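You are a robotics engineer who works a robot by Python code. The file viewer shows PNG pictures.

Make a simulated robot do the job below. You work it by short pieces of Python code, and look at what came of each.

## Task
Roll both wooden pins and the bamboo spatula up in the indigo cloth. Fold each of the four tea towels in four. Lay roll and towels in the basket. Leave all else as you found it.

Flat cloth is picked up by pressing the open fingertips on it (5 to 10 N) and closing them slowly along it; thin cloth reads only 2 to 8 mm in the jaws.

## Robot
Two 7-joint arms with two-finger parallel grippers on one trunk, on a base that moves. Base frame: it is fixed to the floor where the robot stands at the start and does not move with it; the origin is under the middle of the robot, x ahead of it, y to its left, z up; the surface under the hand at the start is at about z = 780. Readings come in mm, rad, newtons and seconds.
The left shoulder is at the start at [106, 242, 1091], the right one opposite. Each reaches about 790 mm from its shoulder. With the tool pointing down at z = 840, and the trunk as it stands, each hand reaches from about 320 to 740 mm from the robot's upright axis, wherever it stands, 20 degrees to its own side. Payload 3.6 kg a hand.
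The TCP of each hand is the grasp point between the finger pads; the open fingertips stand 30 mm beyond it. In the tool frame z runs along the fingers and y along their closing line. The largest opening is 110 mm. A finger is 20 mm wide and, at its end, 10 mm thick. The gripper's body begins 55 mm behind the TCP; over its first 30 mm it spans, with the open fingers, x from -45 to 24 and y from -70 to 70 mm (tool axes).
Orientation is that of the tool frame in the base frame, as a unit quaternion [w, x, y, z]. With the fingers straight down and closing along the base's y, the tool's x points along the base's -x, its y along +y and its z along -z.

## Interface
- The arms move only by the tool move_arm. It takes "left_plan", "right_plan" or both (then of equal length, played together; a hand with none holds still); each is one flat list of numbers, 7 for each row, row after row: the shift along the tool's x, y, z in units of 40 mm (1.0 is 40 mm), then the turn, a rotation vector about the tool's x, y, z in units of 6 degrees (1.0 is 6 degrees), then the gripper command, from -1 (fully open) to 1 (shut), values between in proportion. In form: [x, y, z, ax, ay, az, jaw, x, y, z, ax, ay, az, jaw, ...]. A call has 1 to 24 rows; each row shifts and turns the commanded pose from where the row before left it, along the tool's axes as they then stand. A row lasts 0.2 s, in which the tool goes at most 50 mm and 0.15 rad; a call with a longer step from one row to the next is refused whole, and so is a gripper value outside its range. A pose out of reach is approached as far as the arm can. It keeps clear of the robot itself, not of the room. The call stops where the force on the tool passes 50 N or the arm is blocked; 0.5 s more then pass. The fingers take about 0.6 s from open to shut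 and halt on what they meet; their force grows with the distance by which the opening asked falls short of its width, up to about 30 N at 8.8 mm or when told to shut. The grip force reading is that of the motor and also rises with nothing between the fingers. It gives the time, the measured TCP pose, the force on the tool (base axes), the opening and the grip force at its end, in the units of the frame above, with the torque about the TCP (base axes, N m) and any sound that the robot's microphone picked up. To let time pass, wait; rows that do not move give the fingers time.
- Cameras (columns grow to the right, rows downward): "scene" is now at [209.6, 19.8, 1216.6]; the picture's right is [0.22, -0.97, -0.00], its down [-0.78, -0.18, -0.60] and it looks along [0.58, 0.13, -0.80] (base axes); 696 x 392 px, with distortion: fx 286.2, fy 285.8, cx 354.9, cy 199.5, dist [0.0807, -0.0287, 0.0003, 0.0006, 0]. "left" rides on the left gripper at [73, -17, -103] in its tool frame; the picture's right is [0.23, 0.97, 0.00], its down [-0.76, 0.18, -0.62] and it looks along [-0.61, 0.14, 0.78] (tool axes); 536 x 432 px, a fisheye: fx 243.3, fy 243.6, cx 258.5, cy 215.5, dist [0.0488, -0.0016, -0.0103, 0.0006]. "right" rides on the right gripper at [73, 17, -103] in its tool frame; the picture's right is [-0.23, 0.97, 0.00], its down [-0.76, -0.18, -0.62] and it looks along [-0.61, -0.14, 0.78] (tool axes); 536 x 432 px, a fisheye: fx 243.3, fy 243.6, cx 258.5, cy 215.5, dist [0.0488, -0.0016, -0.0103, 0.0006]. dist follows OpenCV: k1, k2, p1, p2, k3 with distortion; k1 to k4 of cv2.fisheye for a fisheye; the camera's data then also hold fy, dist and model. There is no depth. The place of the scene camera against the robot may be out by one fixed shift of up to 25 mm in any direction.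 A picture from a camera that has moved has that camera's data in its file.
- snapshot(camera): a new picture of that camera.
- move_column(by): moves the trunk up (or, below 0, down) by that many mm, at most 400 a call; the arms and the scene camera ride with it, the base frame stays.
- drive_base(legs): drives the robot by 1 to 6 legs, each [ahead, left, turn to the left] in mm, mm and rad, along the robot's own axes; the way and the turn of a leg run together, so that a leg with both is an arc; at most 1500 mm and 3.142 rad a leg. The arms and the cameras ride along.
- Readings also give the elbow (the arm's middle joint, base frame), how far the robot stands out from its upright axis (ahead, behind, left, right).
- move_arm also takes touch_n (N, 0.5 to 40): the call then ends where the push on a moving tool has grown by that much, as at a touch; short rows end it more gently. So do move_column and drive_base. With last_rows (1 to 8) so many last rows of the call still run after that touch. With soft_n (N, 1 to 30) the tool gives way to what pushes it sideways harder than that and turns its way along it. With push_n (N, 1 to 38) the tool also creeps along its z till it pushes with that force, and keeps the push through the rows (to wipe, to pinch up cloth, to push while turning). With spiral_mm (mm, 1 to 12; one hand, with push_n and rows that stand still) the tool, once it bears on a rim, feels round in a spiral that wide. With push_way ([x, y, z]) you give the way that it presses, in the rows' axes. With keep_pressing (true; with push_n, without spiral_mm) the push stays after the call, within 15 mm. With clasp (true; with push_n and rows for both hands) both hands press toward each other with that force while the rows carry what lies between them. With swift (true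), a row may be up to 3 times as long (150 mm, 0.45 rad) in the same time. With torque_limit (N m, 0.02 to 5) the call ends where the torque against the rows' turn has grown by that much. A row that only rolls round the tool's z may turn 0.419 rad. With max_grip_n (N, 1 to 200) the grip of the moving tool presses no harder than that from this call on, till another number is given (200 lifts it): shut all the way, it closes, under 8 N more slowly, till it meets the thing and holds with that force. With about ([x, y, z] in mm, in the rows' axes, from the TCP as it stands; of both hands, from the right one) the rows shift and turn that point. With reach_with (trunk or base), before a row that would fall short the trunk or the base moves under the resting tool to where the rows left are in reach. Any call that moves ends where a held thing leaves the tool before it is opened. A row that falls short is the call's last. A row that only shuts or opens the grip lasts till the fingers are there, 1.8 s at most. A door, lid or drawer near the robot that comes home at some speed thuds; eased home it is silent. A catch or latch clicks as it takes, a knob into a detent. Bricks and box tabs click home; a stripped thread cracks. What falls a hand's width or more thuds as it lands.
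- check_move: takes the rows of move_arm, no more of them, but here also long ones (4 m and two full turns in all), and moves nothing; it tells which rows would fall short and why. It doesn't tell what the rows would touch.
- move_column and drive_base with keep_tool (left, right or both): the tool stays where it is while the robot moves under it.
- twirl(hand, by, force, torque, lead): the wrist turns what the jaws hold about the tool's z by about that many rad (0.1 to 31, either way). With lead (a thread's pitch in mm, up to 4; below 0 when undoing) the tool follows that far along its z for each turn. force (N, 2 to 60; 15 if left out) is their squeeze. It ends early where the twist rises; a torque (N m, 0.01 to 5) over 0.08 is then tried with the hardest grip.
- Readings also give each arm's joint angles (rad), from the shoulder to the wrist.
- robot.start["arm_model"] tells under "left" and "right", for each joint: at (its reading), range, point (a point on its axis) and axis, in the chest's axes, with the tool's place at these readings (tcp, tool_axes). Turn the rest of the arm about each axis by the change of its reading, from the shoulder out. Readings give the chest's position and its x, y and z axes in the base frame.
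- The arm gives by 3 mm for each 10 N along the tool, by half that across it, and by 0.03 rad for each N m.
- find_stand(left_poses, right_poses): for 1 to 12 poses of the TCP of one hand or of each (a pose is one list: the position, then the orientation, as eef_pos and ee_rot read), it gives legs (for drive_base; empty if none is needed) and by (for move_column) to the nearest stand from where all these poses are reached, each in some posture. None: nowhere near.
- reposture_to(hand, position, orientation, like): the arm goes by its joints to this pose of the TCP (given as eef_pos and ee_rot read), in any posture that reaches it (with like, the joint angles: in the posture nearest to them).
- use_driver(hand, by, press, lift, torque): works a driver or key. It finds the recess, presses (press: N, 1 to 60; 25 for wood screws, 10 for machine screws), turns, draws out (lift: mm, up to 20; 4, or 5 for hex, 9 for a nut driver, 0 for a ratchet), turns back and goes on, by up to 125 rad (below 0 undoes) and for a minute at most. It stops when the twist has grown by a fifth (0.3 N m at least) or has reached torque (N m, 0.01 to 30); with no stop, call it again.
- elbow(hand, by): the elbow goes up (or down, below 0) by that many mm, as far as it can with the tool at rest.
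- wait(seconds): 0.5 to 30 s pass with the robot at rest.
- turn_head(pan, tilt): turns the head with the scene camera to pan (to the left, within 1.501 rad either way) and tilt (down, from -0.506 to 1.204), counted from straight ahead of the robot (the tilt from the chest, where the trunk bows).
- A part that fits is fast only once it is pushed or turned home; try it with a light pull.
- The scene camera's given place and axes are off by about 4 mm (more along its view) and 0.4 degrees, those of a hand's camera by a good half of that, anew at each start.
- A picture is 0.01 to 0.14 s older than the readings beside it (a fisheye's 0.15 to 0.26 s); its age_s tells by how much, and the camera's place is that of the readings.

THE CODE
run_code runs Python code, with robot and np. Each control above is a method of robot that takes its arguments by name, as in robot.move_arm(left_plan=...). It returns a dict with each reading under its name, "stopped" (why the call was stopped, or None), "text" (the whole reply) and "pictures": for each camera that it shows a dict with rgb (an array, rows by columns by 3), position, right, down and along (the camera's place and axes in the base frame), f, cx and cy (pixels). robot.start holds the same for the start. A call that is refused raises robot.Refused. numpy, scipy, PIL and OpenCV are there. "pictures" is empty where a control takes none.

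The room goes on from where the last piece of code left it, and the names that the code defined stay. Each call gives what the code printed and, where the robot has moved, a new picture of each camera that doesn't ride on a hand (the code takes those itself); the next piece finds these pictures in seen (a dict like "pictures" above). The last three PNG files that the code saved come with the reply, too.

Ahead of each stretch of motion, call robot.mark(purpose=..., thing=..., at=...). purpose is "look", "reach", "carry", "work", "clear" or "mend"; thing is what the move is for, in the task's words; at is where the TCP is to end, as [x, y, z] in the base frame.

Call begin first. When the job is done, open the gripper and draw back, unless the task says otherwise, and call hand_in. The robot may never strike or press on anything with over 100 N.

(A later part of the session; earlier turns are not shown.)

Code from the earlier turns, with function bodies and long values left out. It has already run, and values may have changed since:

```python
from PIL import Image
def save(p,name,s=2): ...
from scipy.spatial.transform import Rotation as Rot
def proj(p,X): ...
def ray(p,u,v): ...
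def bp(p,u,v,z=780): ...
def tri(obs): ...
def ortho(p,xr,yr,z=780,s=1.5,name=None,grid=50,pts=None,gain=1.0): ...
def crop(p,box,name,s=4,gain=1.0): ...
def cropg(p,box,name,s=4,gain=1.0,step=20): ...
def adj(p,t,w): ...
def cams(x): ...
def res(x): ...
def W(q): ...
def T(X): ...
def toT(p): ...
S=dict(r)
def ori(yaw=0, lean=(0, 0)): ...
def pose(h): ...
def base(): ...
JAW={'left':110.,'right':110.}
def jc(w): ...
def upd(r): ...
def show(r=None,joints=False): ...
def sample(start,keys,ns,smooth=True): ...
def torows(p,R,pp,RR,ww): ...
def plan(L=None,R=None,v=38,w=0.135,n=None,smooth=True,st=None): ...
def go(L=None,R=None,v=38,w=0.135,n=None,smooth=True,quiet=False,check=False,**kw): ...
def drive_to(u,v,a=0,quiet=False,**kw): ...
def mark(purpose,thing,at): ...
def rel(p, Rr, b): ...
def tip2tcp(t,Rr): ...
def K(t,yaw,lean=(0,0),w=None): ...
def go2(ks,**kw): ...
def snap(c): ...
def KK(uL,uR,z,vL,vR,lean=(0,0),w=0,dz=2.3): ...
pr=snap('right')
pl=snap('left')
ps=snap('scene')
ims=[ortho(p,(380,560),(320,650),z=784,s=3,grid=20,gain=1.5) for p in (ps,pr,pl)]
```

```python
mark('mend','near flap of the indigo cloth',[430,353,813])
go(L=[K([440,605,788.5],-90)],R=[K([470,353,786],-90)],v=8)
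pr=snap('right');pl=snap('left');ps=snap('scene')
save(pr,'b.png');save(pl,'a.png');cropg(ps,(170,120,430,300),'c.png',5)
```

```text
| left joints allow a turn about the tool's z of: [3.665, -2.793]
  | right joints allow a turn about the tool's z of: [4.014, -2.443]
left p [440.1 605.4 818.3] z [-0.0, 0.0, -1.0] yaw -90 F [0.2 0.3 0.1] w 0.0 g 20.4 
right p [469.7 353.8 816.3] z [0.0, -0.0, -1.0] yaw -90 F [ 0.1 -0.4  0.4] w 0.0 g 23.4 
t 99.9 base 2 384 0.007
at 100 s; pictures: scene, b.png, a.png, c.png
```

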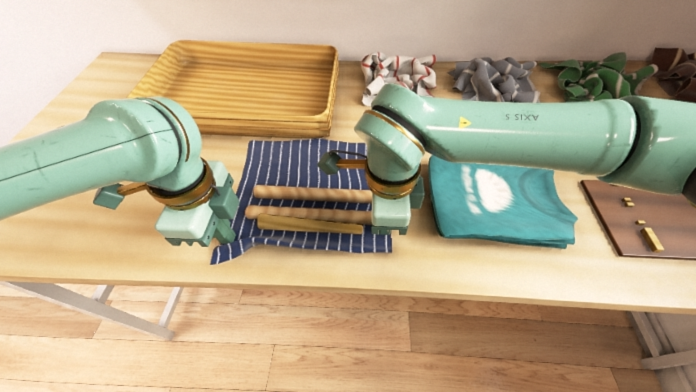

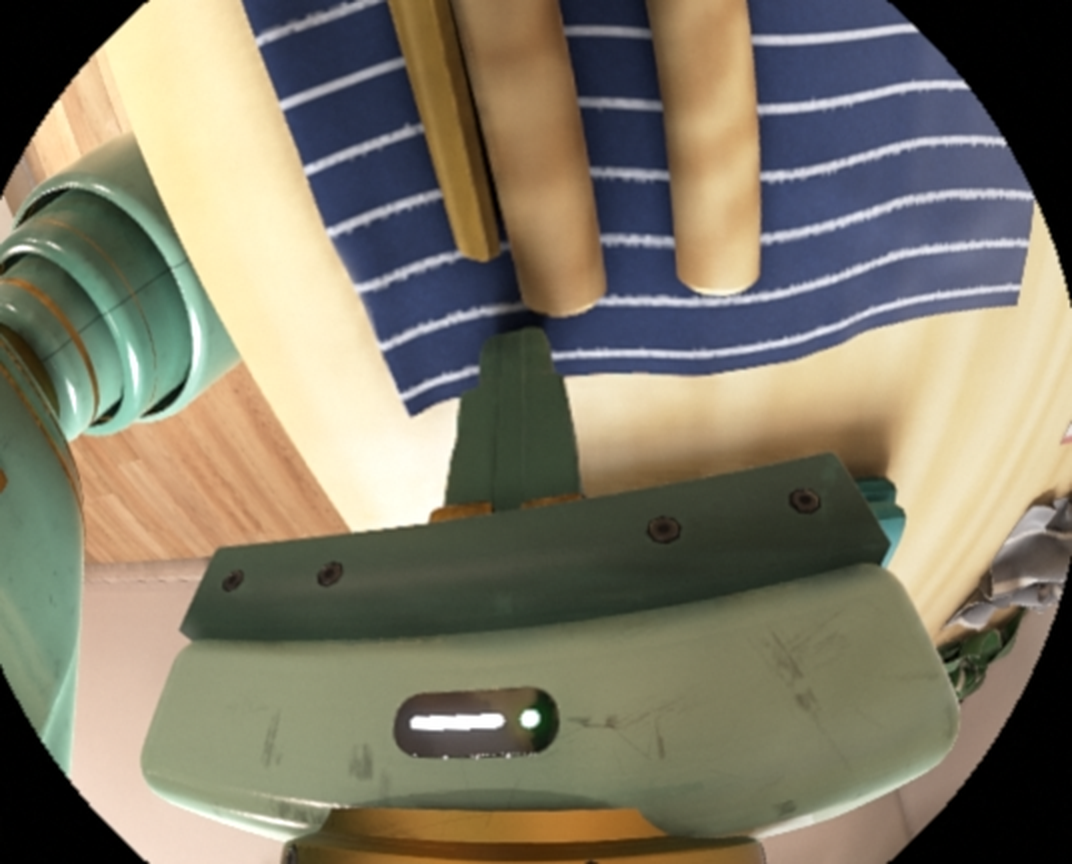

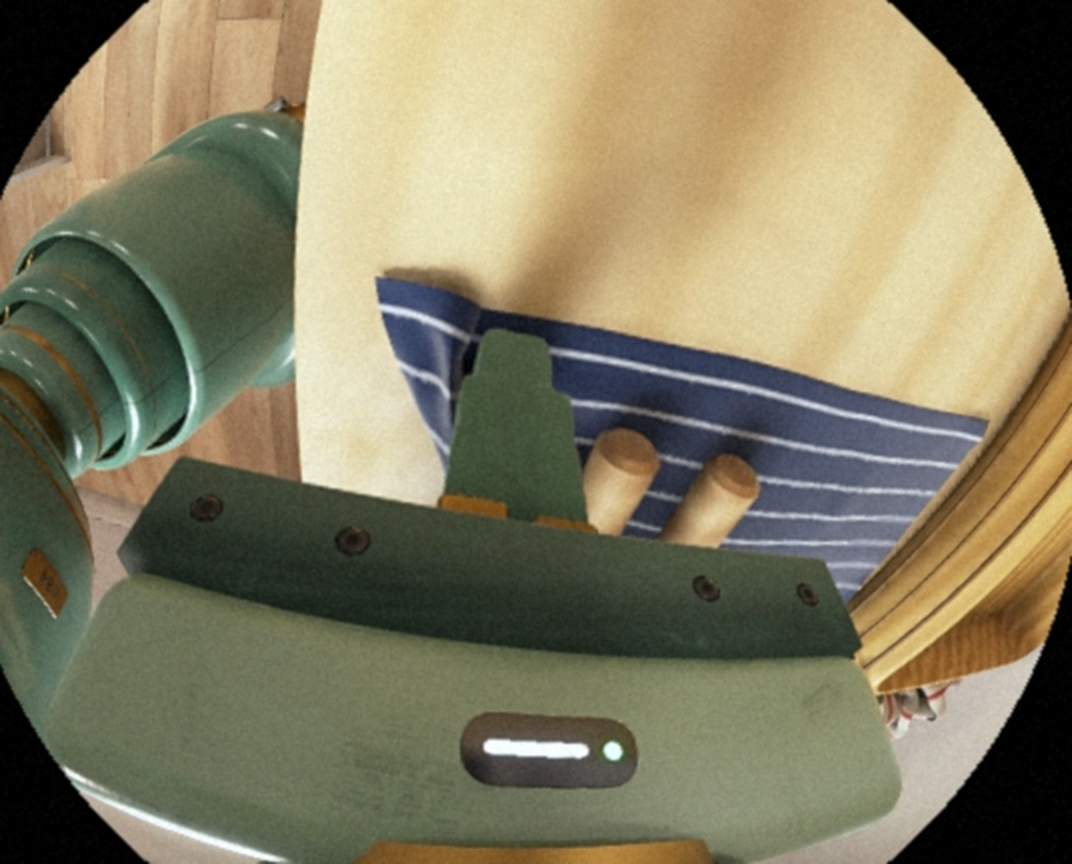

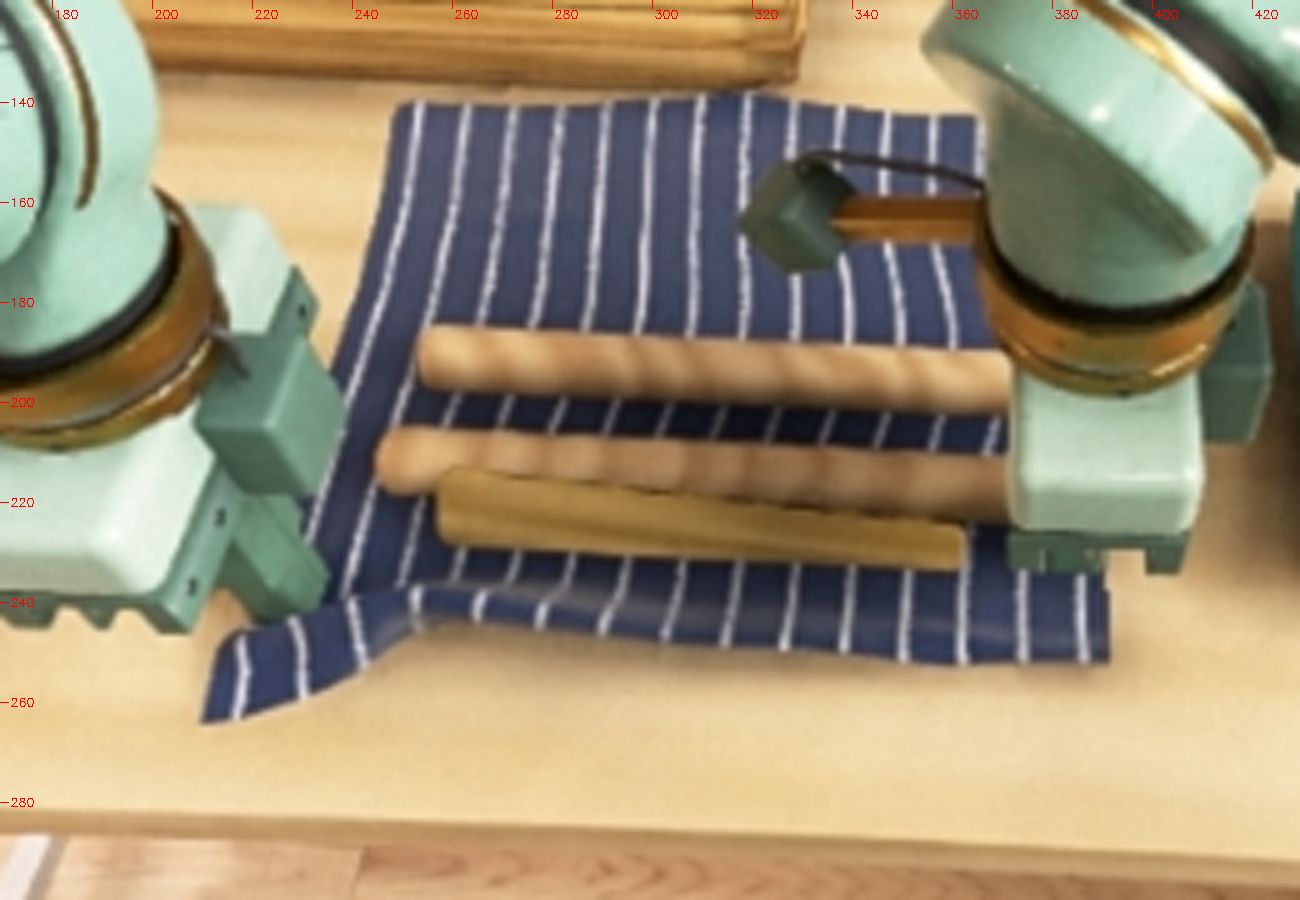

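```python
mark('mend','indigo cloth',[450,354,812])
go(L=[K([440,605,785.5],-90)],R=[K([470,354,783],-90)],v=4,quiet=True)
pL,_=pose('left');pR,_=pose('right')
go(L=[(None,None,None),(pL+[-22,0,0],None,None)],R=[(None,None,None),(pR+[-20,0,0],None,None)],n=[3,6],push_n=6,smooth=False)
mark('reach','wooden pins',[440,371,821])
go(L=[K([424,603,800],-90),K([439,587,800],-90),K([441,585,793],-90)],R=[K([446,354,796],-90),K([440,368,797],-90),K([440,370,790.5],-90)],v=9)
pr=snap('right');pl=snap('left');ps=snap('scene')
save(pr,'b.png');save(pl,'a.png');cropg(ps,(170,120,430,300),'c.png',5)
```

```text
| left joints allow a turn about the tool's z of: [3.665, -2.793]
  | right joints allow a turn about the tool's z of: [4.014, -2.618]
left p [418.1 605.1 813. ] z [0.01, -0.0, -1.0] yaw -90 F [ 2.  -0.6  6.5] w 0.0 g 20.7 
right p [451.5 354.4 811.6] z [-0.0, 0.0, -1.0] yaw -90 F [1.  0.7 5.3] w 0.0 g 23.0 
t 102.9 base 2 384 0.007
  | left joints allow a turn about the tool's z of: [3.665, -2.793]
  | right joints allow a turn about the tool's z of: [3.84, -2.618]
left p [440.7 585.1 819.9] z [-0.01, 0.0, -1.0] yaw -90 F [ 0.3 -0.  -0.1] w 0.0 g 20.5 
right p [438.9 369.  817.6] z [-0.01, 0.0, -1.0] yaw -90 F [ 0.1 -0.1  0.1] w 0.0 g 23.4 
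t 104.7 base 2 384 0.007
at 105 s; pictures: scene, b.png, a.png, c.png
```

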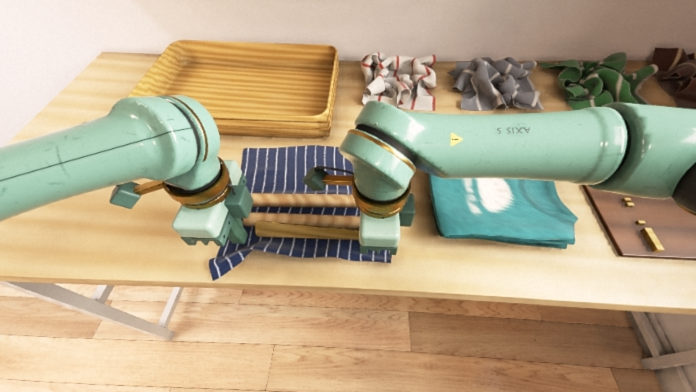

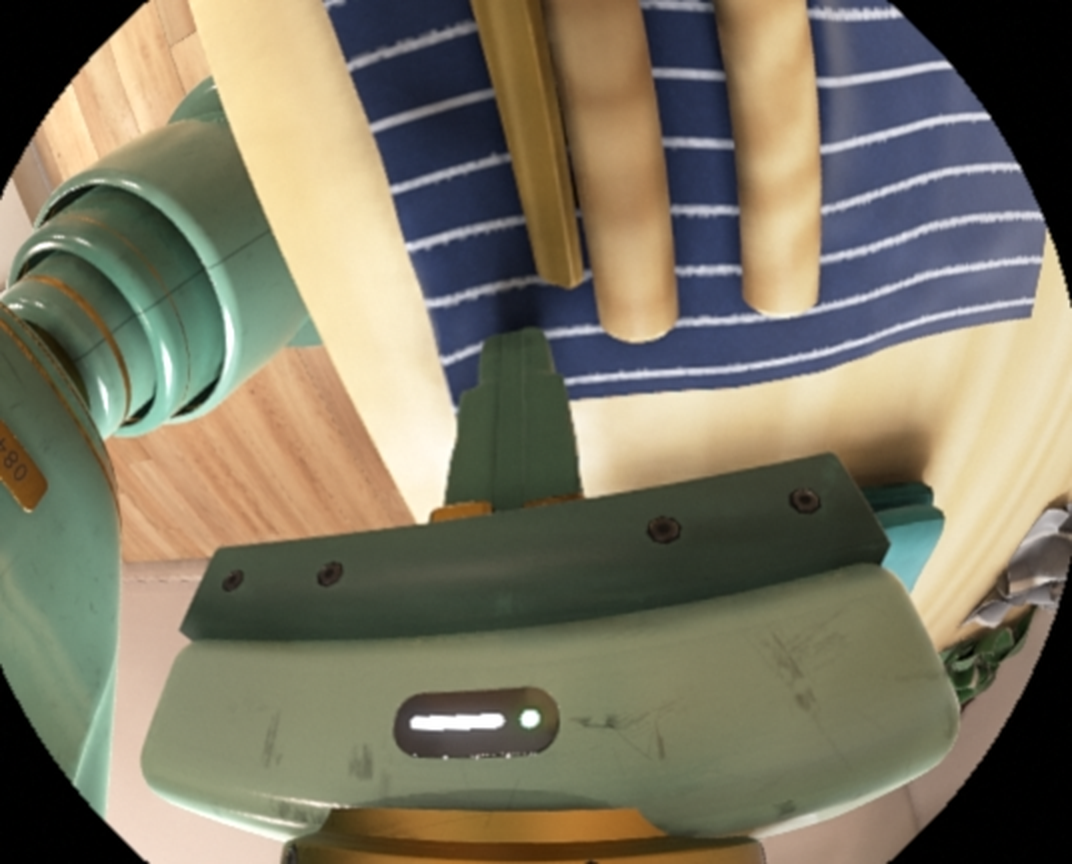

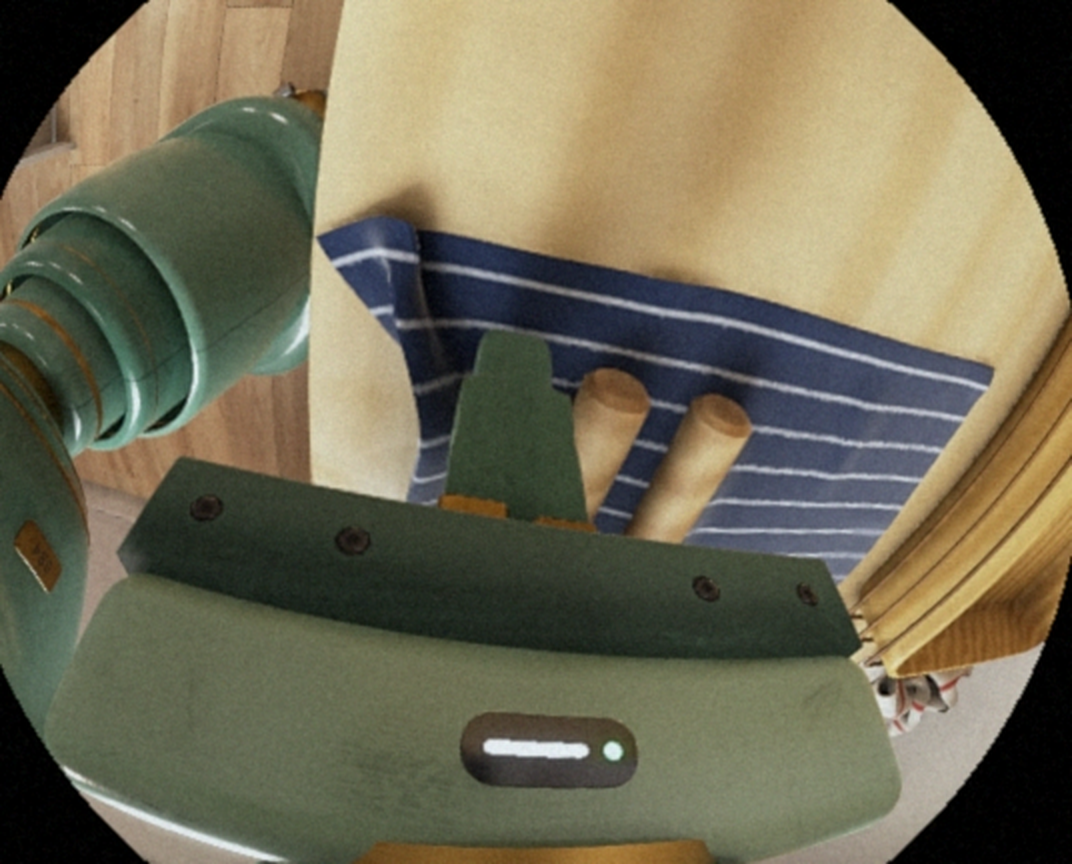

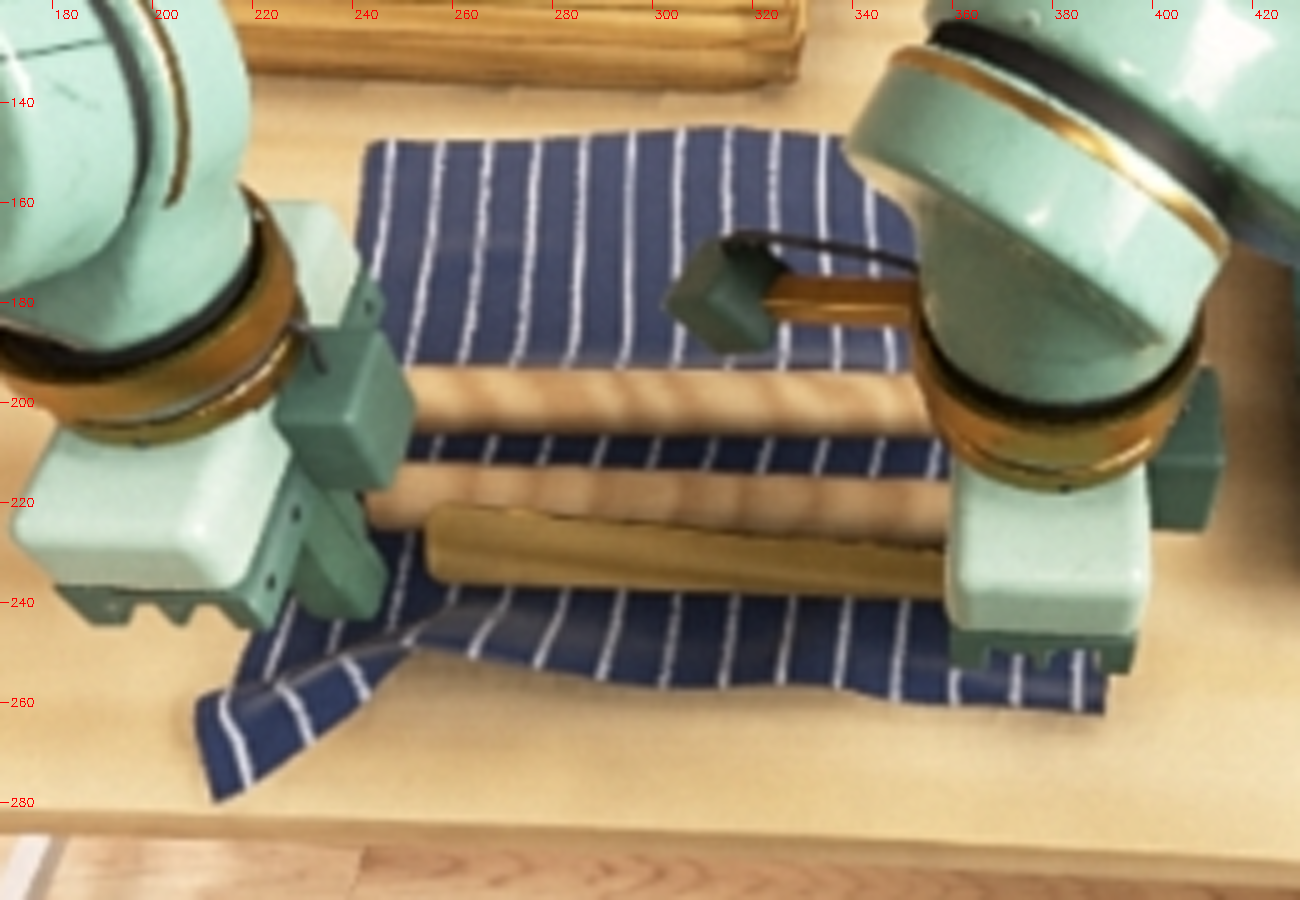

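```python
ims=[ortho(p,(380,700),(320,660),z=z,s=2,grid=20,gain=1.5) for p,z in ((ps,784),(pr,792),(pl,792))]
Image.fromarray(np.hstack(ims)).save('o1.png')
print(bp(pr,515.5,159,780),bp(pl,497,184,780))
```

```text
[669.5 345.1 780. ] [654.  635.9 780. ]
at 105 s; pictures: none, as the robot has not moved
```

View /workdir/runs/start0/o1.png

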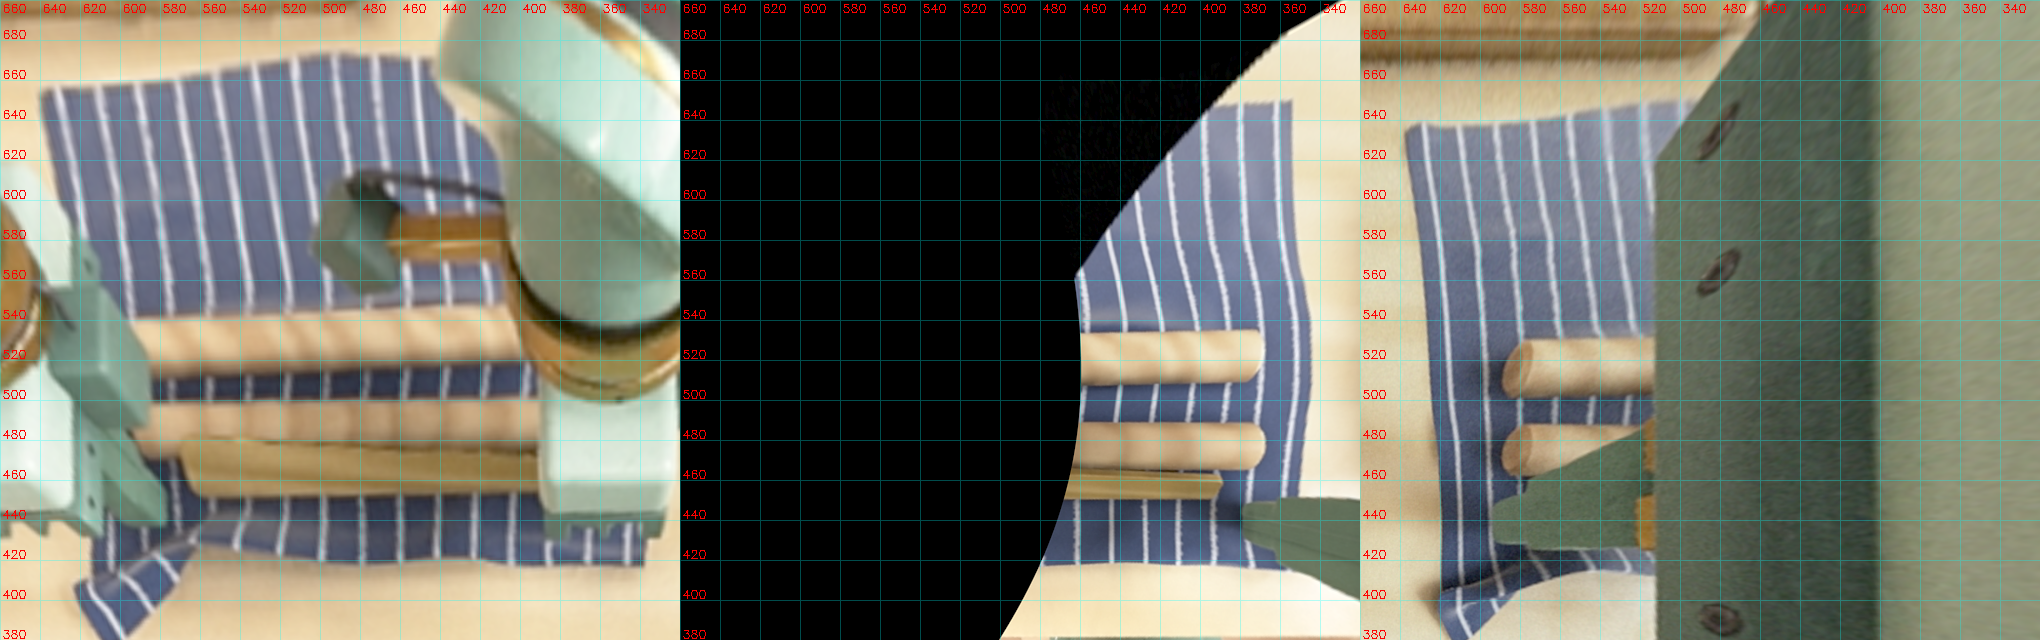

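```python
_pose=pose
def cpose(h):
    p,R=_pose(h); F=T(S[h+'_wrist_force']); z=R.apply([0,0,1]); f=-F@z
    return (p+z*0.45*f if f>3 else p),R
_plan=plan
def plan(L=None,R=None,v=38,w=0.135,n=None,smooth=True,st=None):
    st=st or {h:(*cpose(h),JAW[h]) for h,k in (('left',L),('right',R)) if k}
    return _plan(L,R,v,w,n,smooth,st)
mark('mend','wooden pins',[515,371,820])
go(L=[K([495,584,792],-90),K([508,584,792],-90)],R=[K([501,371,790],-90),K([515,371,790],-90)],v=[6,3],quiet=True)
mark('reach','bamboo spatula',[465,488,850])
go(L=[K([503,590,820],-90),K([540,660,835],-90,w=10),K([590,700,845],-90,w=20)],R=[K([508,374,818],-90,w=10),K([480,420,828],-90,w=30),K([466,486,822],-90,w=40)],v=[12,24,24])
pr=snap('right');ps=snap('scene')
save(pr,'b.png');ortho(pr,(400,600),(400,620),z=785,s=4,name='o1.png',grid=20,gain=1.3)
```

```text
| left joints allow a turn about the tool's z of: [2.967, -3.491]
  | right joints allow a turn about the tool's z of: [4.014, -2.443]
left p [589.1 699.9 875.9] z [0.0, -0.0, -1.0] yaw -90 F [ 0.1 -0.1  0. ] w 19.6 g 0.0 
right p [466.  486.1 851.8] z [0.01, -0.0, -1.0] yaw -90 F [ 0.  -0.7  0.2] w 39.6 g 0.0 
t 110.8 base 2 384 0.007
at 111 s; pictures: scene, b.png, o1.png
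```

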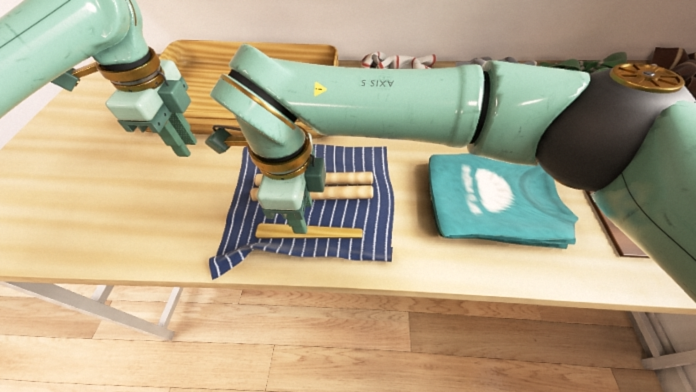

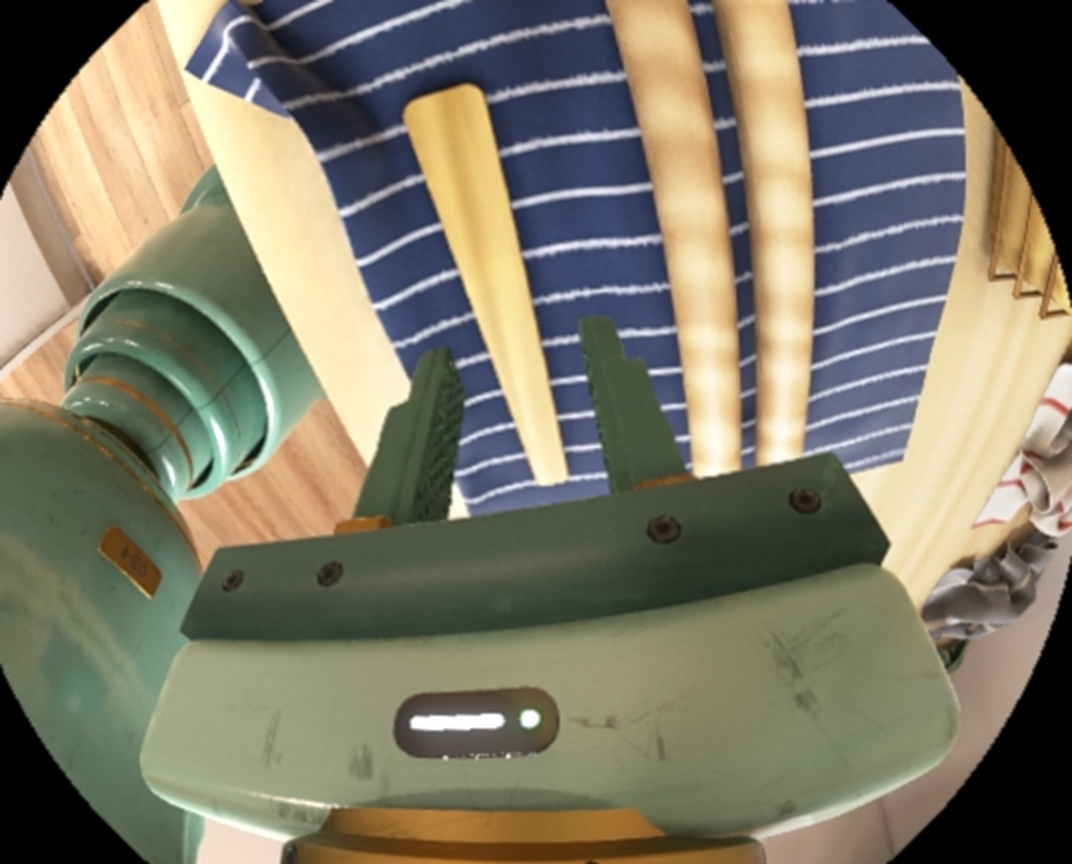

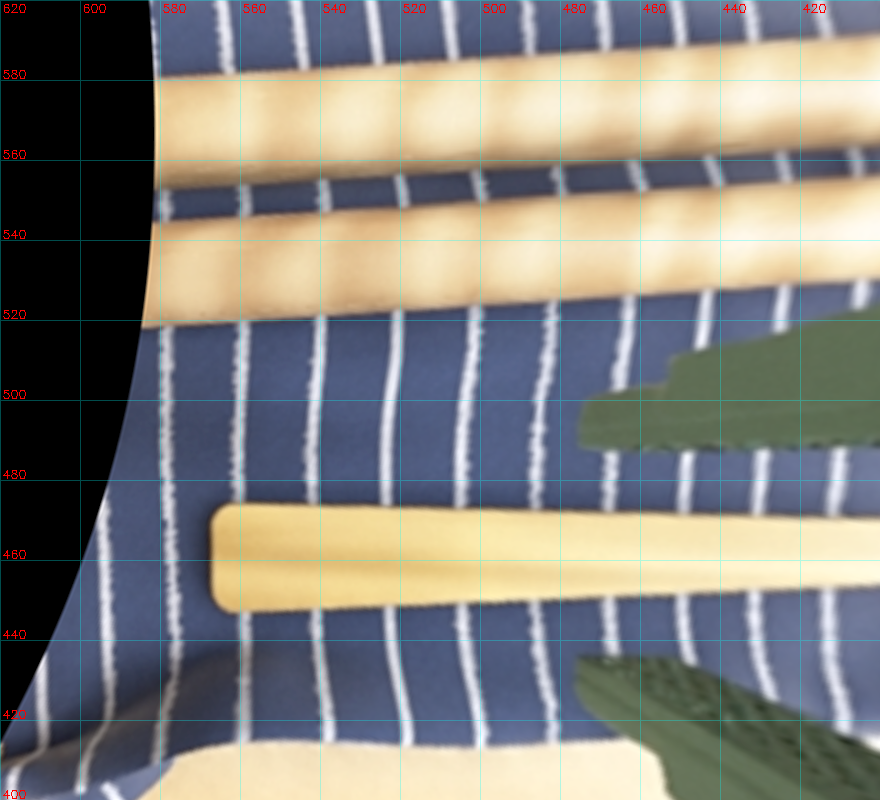

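```python
mark('mend','both wooden pins',[547,480,821])
go(R=[([530,482,850],ori(-87),66),([552,480,843],ori(-87),68),([552,480,821],None,68)],v=[22,12,9],quiet=True)
go(R=[([547.5,480,821],None,47),(None,None,47)],n=[5,1],max_grip_n=6,smooth=False)
go(R=[(None,None,58)],n=[2],quiet=True)
mark('reach','bamboo spatula',[461.5,487,813])
go(R=[([545,480,848],None,56),([475,486,846],ori(-89.5),38),([461.5,487,826],ori(-90),34),([461.5,487,813.3],None,34)],v=[12,22,12,5],quiet=True)
go(R=[(None,None,0)],n=[1],max_grip_n=12)
pr=snap('right');ps=snap('scene')
save(pr,'b.png');ortho(pr,(400,600),(400,620),z=793,s=4,name='o1.png',grid=20,gain=1.3)
```

```text
| right joints allow a turn about the tool's z of: [4.189, -1.92]
left p [588.9 699.9 875.7] z [0.0, -0.0, -1.0] yaw -90 F [-0.3 -0.4  0.3] w 19.6 g 0.1 
right p [547.7 479.8 821.4] z [-0.01, 0.0, -1.0] yaw -87 F [-0.3  0.   0.4] w 47.6 g 1.2 
t 114.6 base 2 384 0.007
  | right joints allow a turn about the tool's z of: [3.84, -2.443]
left p [588.9 699.9 875.7] z [0.0, -0.0, -1.0] yaw -90 F [ 0.1 -0.2 -0.3] w 19.6 g 0.1 
right p [461.3 486.8 813.3] z [-0.01, -0.0, -1.0] yaw -90 F [-0.4  0.1 -0.1] w 22.0 g 11.1 
t 119.9 base 2 384 0.007
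at 120 s; pictures: scene, b.png, o1.png
```

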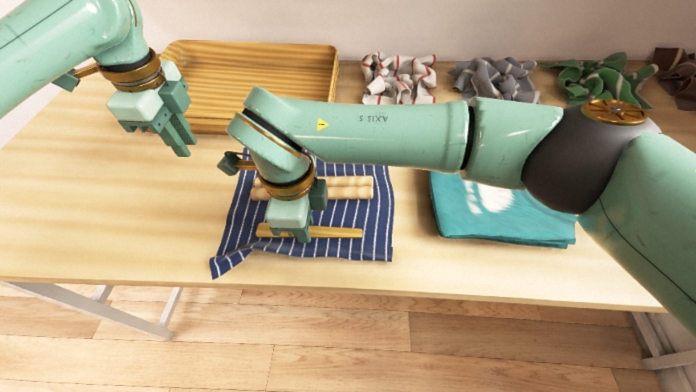

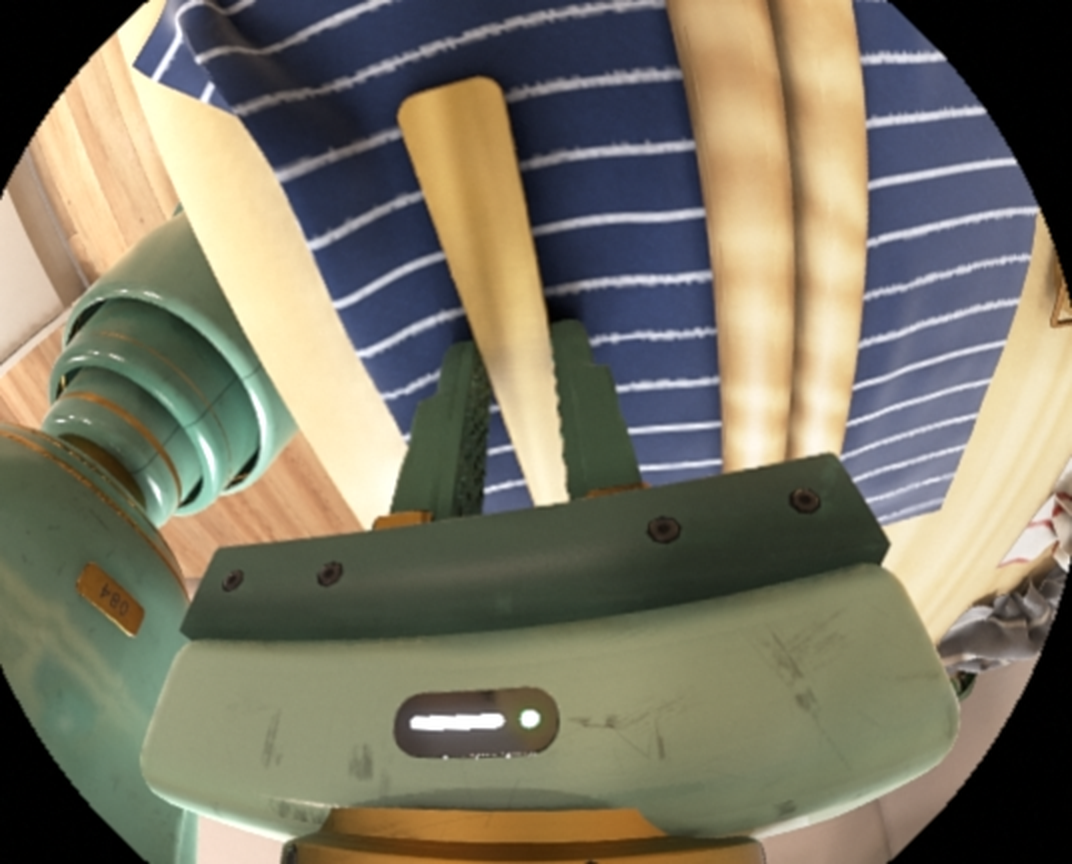

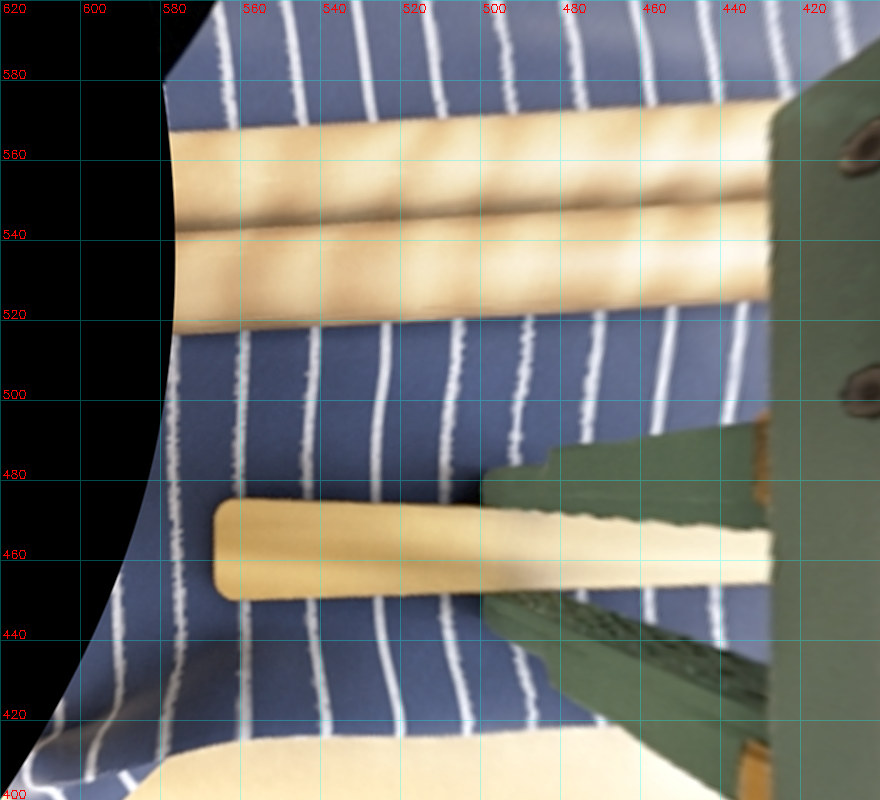

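```python
mark('mend','bamboo spatula',[547,487,838])
go(R=[([464,487,840],None,0),([490,487,852],ori(-89),0),([547,487,848],ori(-86.7),0),([547,487,837.8],None,0)],v=[12,16,18,3.5])
go(R=[(None,None,32)],n=[2],quiet=True)
mark('reach','far edge of the indigo cloth',[655,372,835])
go(R=[([547,485,862],None,30),([575,300,872],ori(-88),20)],L=[([588,680,876],None,20),([580,545,876],ori(-88),20)],v=[12,36],check=True)
go(R=[([547,485,862],None,30),([585,300,872],ori(-88),20)],L=[([588,690,876],None,20),([580,535,876],ori(-88),20)],v=[12,36],quiet=True)
drive_to(60,460,0)
pr=snap('right');pl=snap('left');ps=snap('scene')
ims=[ortho(p,(380,720),(300,680),z=z,s=1.8,grid=20,gain=1.3) for p,z in ((ps,783),(pr,780),(pl,780))]
Image.fromarray(np.hstack(ims)).save('o1.png')
```

```text
| right joints allow a turn about the tool's z of: [4.189, -1.92]
left p [589.  699.9 875.6] z [0.0, -0.0, -1.0] yaw -90 F [-0.2  0.1 -0.2] w 19.6 g 0.0 
right p [546.4 486.9 838.6] z [0.0, -0.0, -1.0] yaw -87 F [-0.3 -0.1 -0.3] w 22.0 g 10.9 
t 122.6 base 2 384 0.007
9 rows: every row is in reach
left p [641.2 605.7 875.9] z [-0.0, -0.0, -1.0] yaw -88 F [0.2 0.2 0.5] w 19.6 g 0.0 
right p [643.2 370.3 872.2] z [0.0, -0.0, -1.0] yaw -89 F [0.  0.  0.4] w 20.0 g 0.1 
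t 127.6 base 55 462 -0.003
at 128 s; pictures: scene
```

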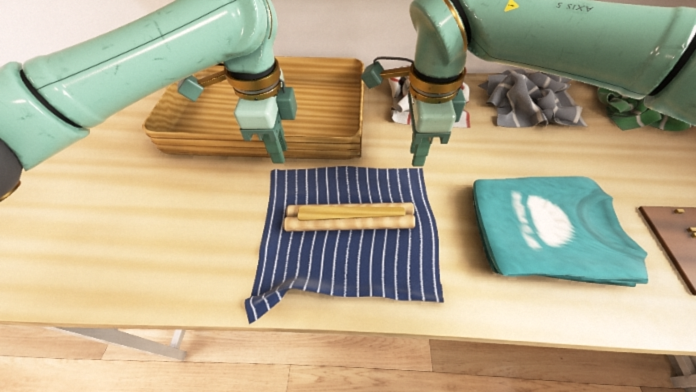

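```python
a=ortho(pr,(600,720),(320,420),z=780,s=6,grid=10,gain=1.3);b=ortho(pl,(600,720),(560,660),z=780,s=6,grid=10,gain=1.3)
Image.fromarray(np.hstack([b,a])).save('o2.png')
ortho(ps,(360,720),(300,680),z=783,s=2.5,grid=20,gain=1.3,name='o3.png')
```

```text
at 128 s; pictures: o2.png, o3.png
```

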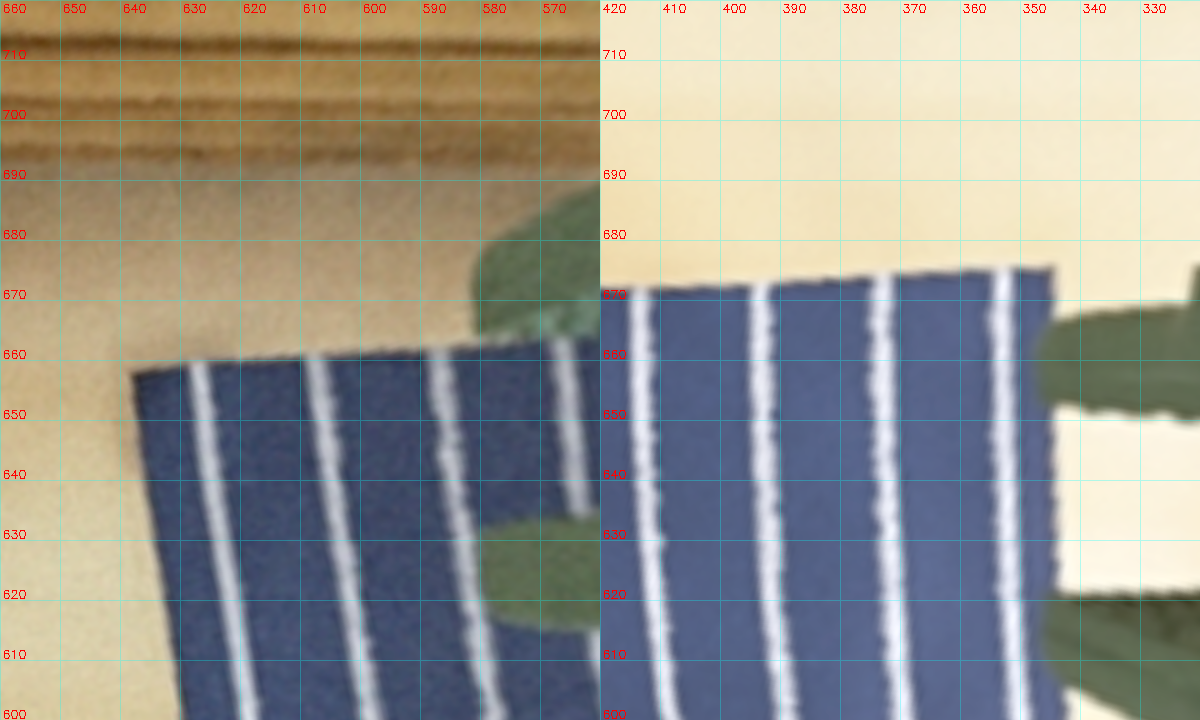

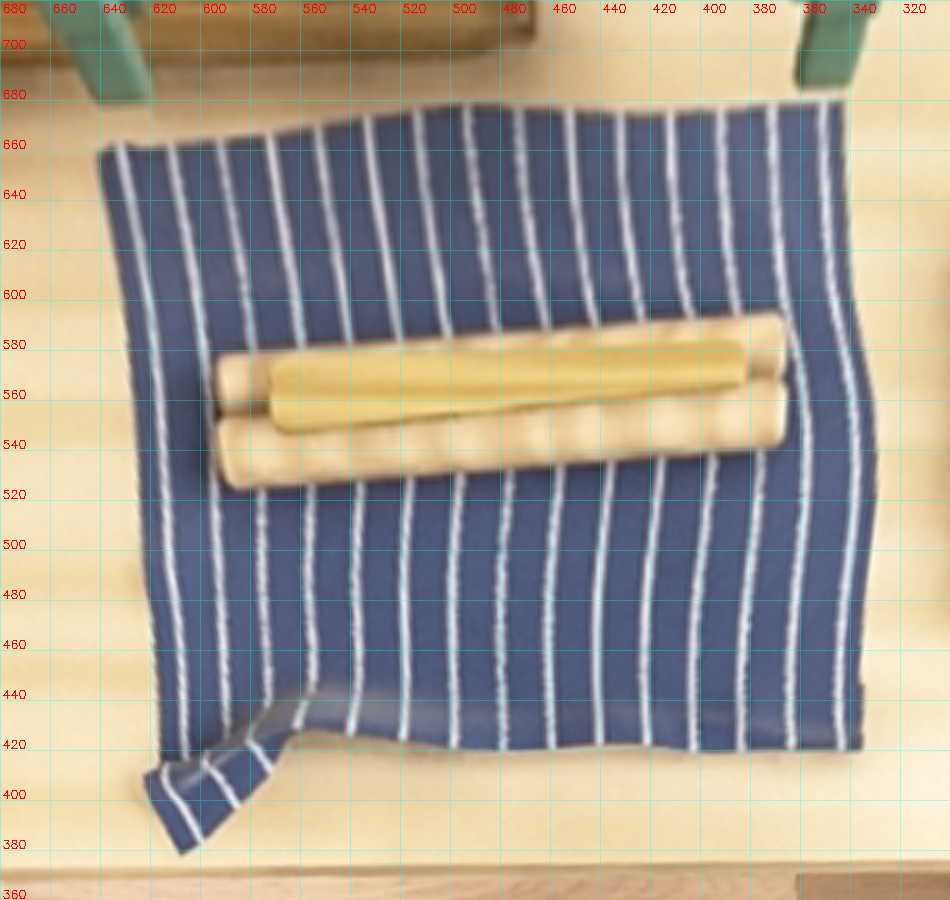

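```python
def rawrows(h,pts,ws):
    p,R=cpose(h); return torows(p,R,np.array([p+np.array(q,float) for q in pts]),Rot.concatenate([R]*len(pts)),ws).ravel().tolist()
def pinch(shifts,w0,push=7,pre=4,post=3):
    # shifts: {hand: total shift while closing}; jaws close in steps of 4 mm or more and go from 12 straight to shut
    k=max(1,int((w0-12)//4)); seq=list(np.linspace(w0,12,k+1)[1:])+[0,0]
    fr=[(w0-x)/w0 for x in seq[:-2]]+[(w0-5)/w0,1.0]
    a={}
    for h,s_ in shifts.items():
        s_=np.array(s_,float)
        a[h+'_plan']=rawrows(h,[[0,0,0]]*pre+[s_*f for f in fr]+[s_]*post,[w0]*pre+seq+[0]*post); JAW[h]=0.
    r=upd(robot.move_arm(**a,push_n=push,max_grip_n=200)); show(r); return r
Y=-86.7
go(L=[K([644.5,611,803],Y,w=20),K([645.5,613,786.5],Y,w=20)],R=[K([658,368,801],Y,w=20),K([659.5,368,784.5],Y,w=20)],v=[16,6],quiet=True)
pinch({'left':[-8,0,0],'right':[-8,0,0]},20)
pr=snap('right');pl=snap('left');ps=snap('scene')
cropg(pr,(150,20,340,260),'b.png',4,gain=1.4);cropg(pl,(170,60,360,260),'a.png',4,gain=1.4);cropg(ps,(230,130,470,330),'c.png',5)
```

```text
| left joints allow a turn about the tool's z of: [3.142, -3.142]
  | right joints allow a turn about the tool's z of: [4.538, -1.92]
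left p [637.4 611.8 815.1] z [0.0, -0.0, -1.0] yaw -87 F [ 1.6 -1.4  7.2] w 0.8 g 30.0 
right p [652.1 368.  811.3] z [0.0, 0.0, -1.0] yaw -86 F [0.9 1.4 4.7] w 1.4 g 29.7 
t 131.6 base 55 462 -0.003
at 132 s; pictures: scene, b.png, a.png, c.png
```

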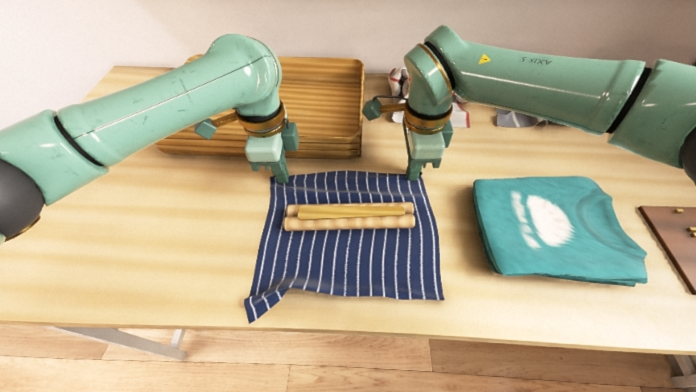

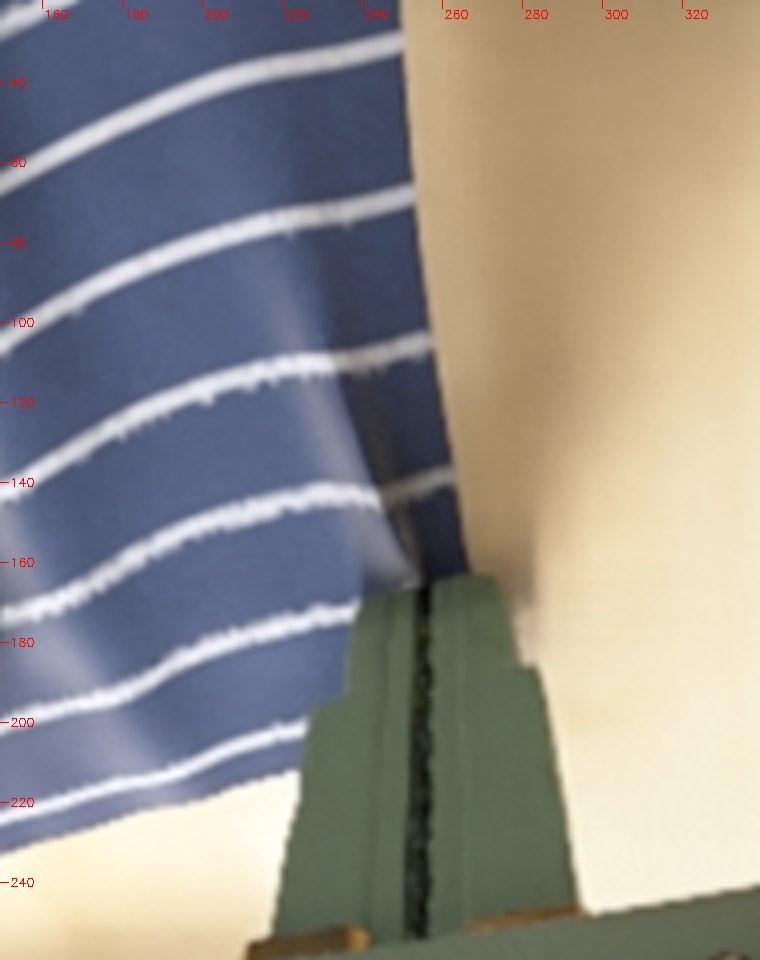

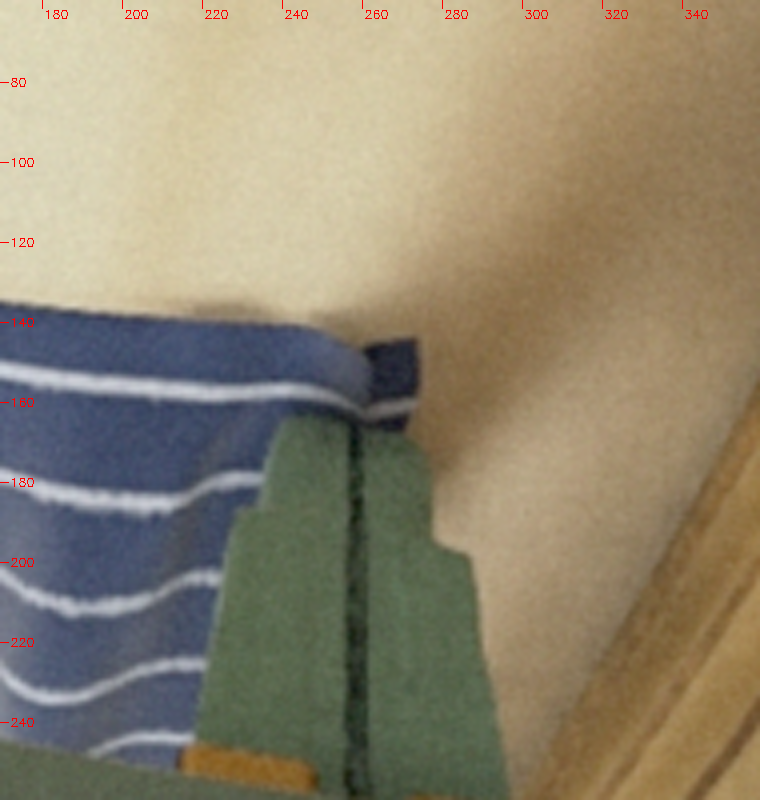

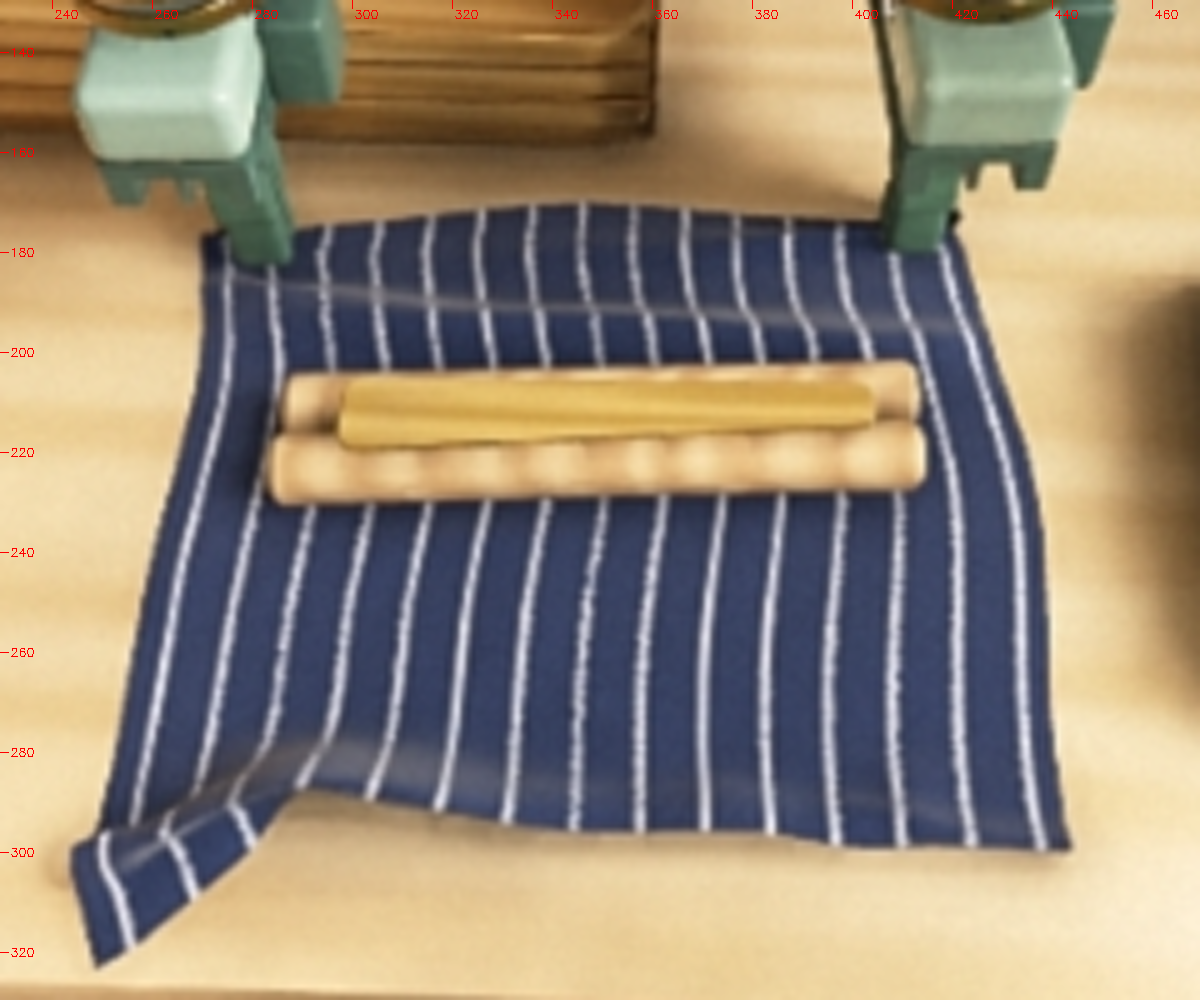

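```python
mark('work','indigo cloth (first turn over pins and spatula)',[500,368,826])
def KA(du,dz,lean,w=0,uR=565.5,uL=551.5,vR=368,vL=612):
    return K([uL+du,vL,796.5+dz],Y,(lean,0),w),K([uR+du,vR,793.5+dz],Y,(lean,0),w)
ks=[KA(76,8,2),KA(52,36,10),KA(5,50,22),KA(-26,36,32),KA(-41,12,40)]
go2(ks,v=12,w=0.07,check=True)
go2(ks[:2],v=12,w=0.07)
pr=snap('right');pl=snap('left');ps=snap('scene')
cropg(pr,(150,20,340,260),'b.png',4,gain=1.4);cropg(pl,(170,60,360,260),'a.png',4,gain=1.4);cropg(ps,(230,130,470,330),'c.png',5)
```

```text
19 rows: every row is in reach
  | left joints allow a turn about the tool's z of: [3.491, -2.793]
  | right joints allow a turn about the tool's z of: [4.189, -2.269]
left p [597.4 612.5 861.8] z [0.17, 0.0, -0.98] yaw -87 F [ 0.2 -1.3  0.3] w 0.8 g 29.6 
right p [611.6 368.3 858. ] z [0.17, -0.01, -0.99] yaw -87 F [0.5 0.4 0.4] w 1.2 g 30.5 
t 133.5 base 55 462 -0.003
at 134 s; pictures: scene, b.png, a.png, c.png
```

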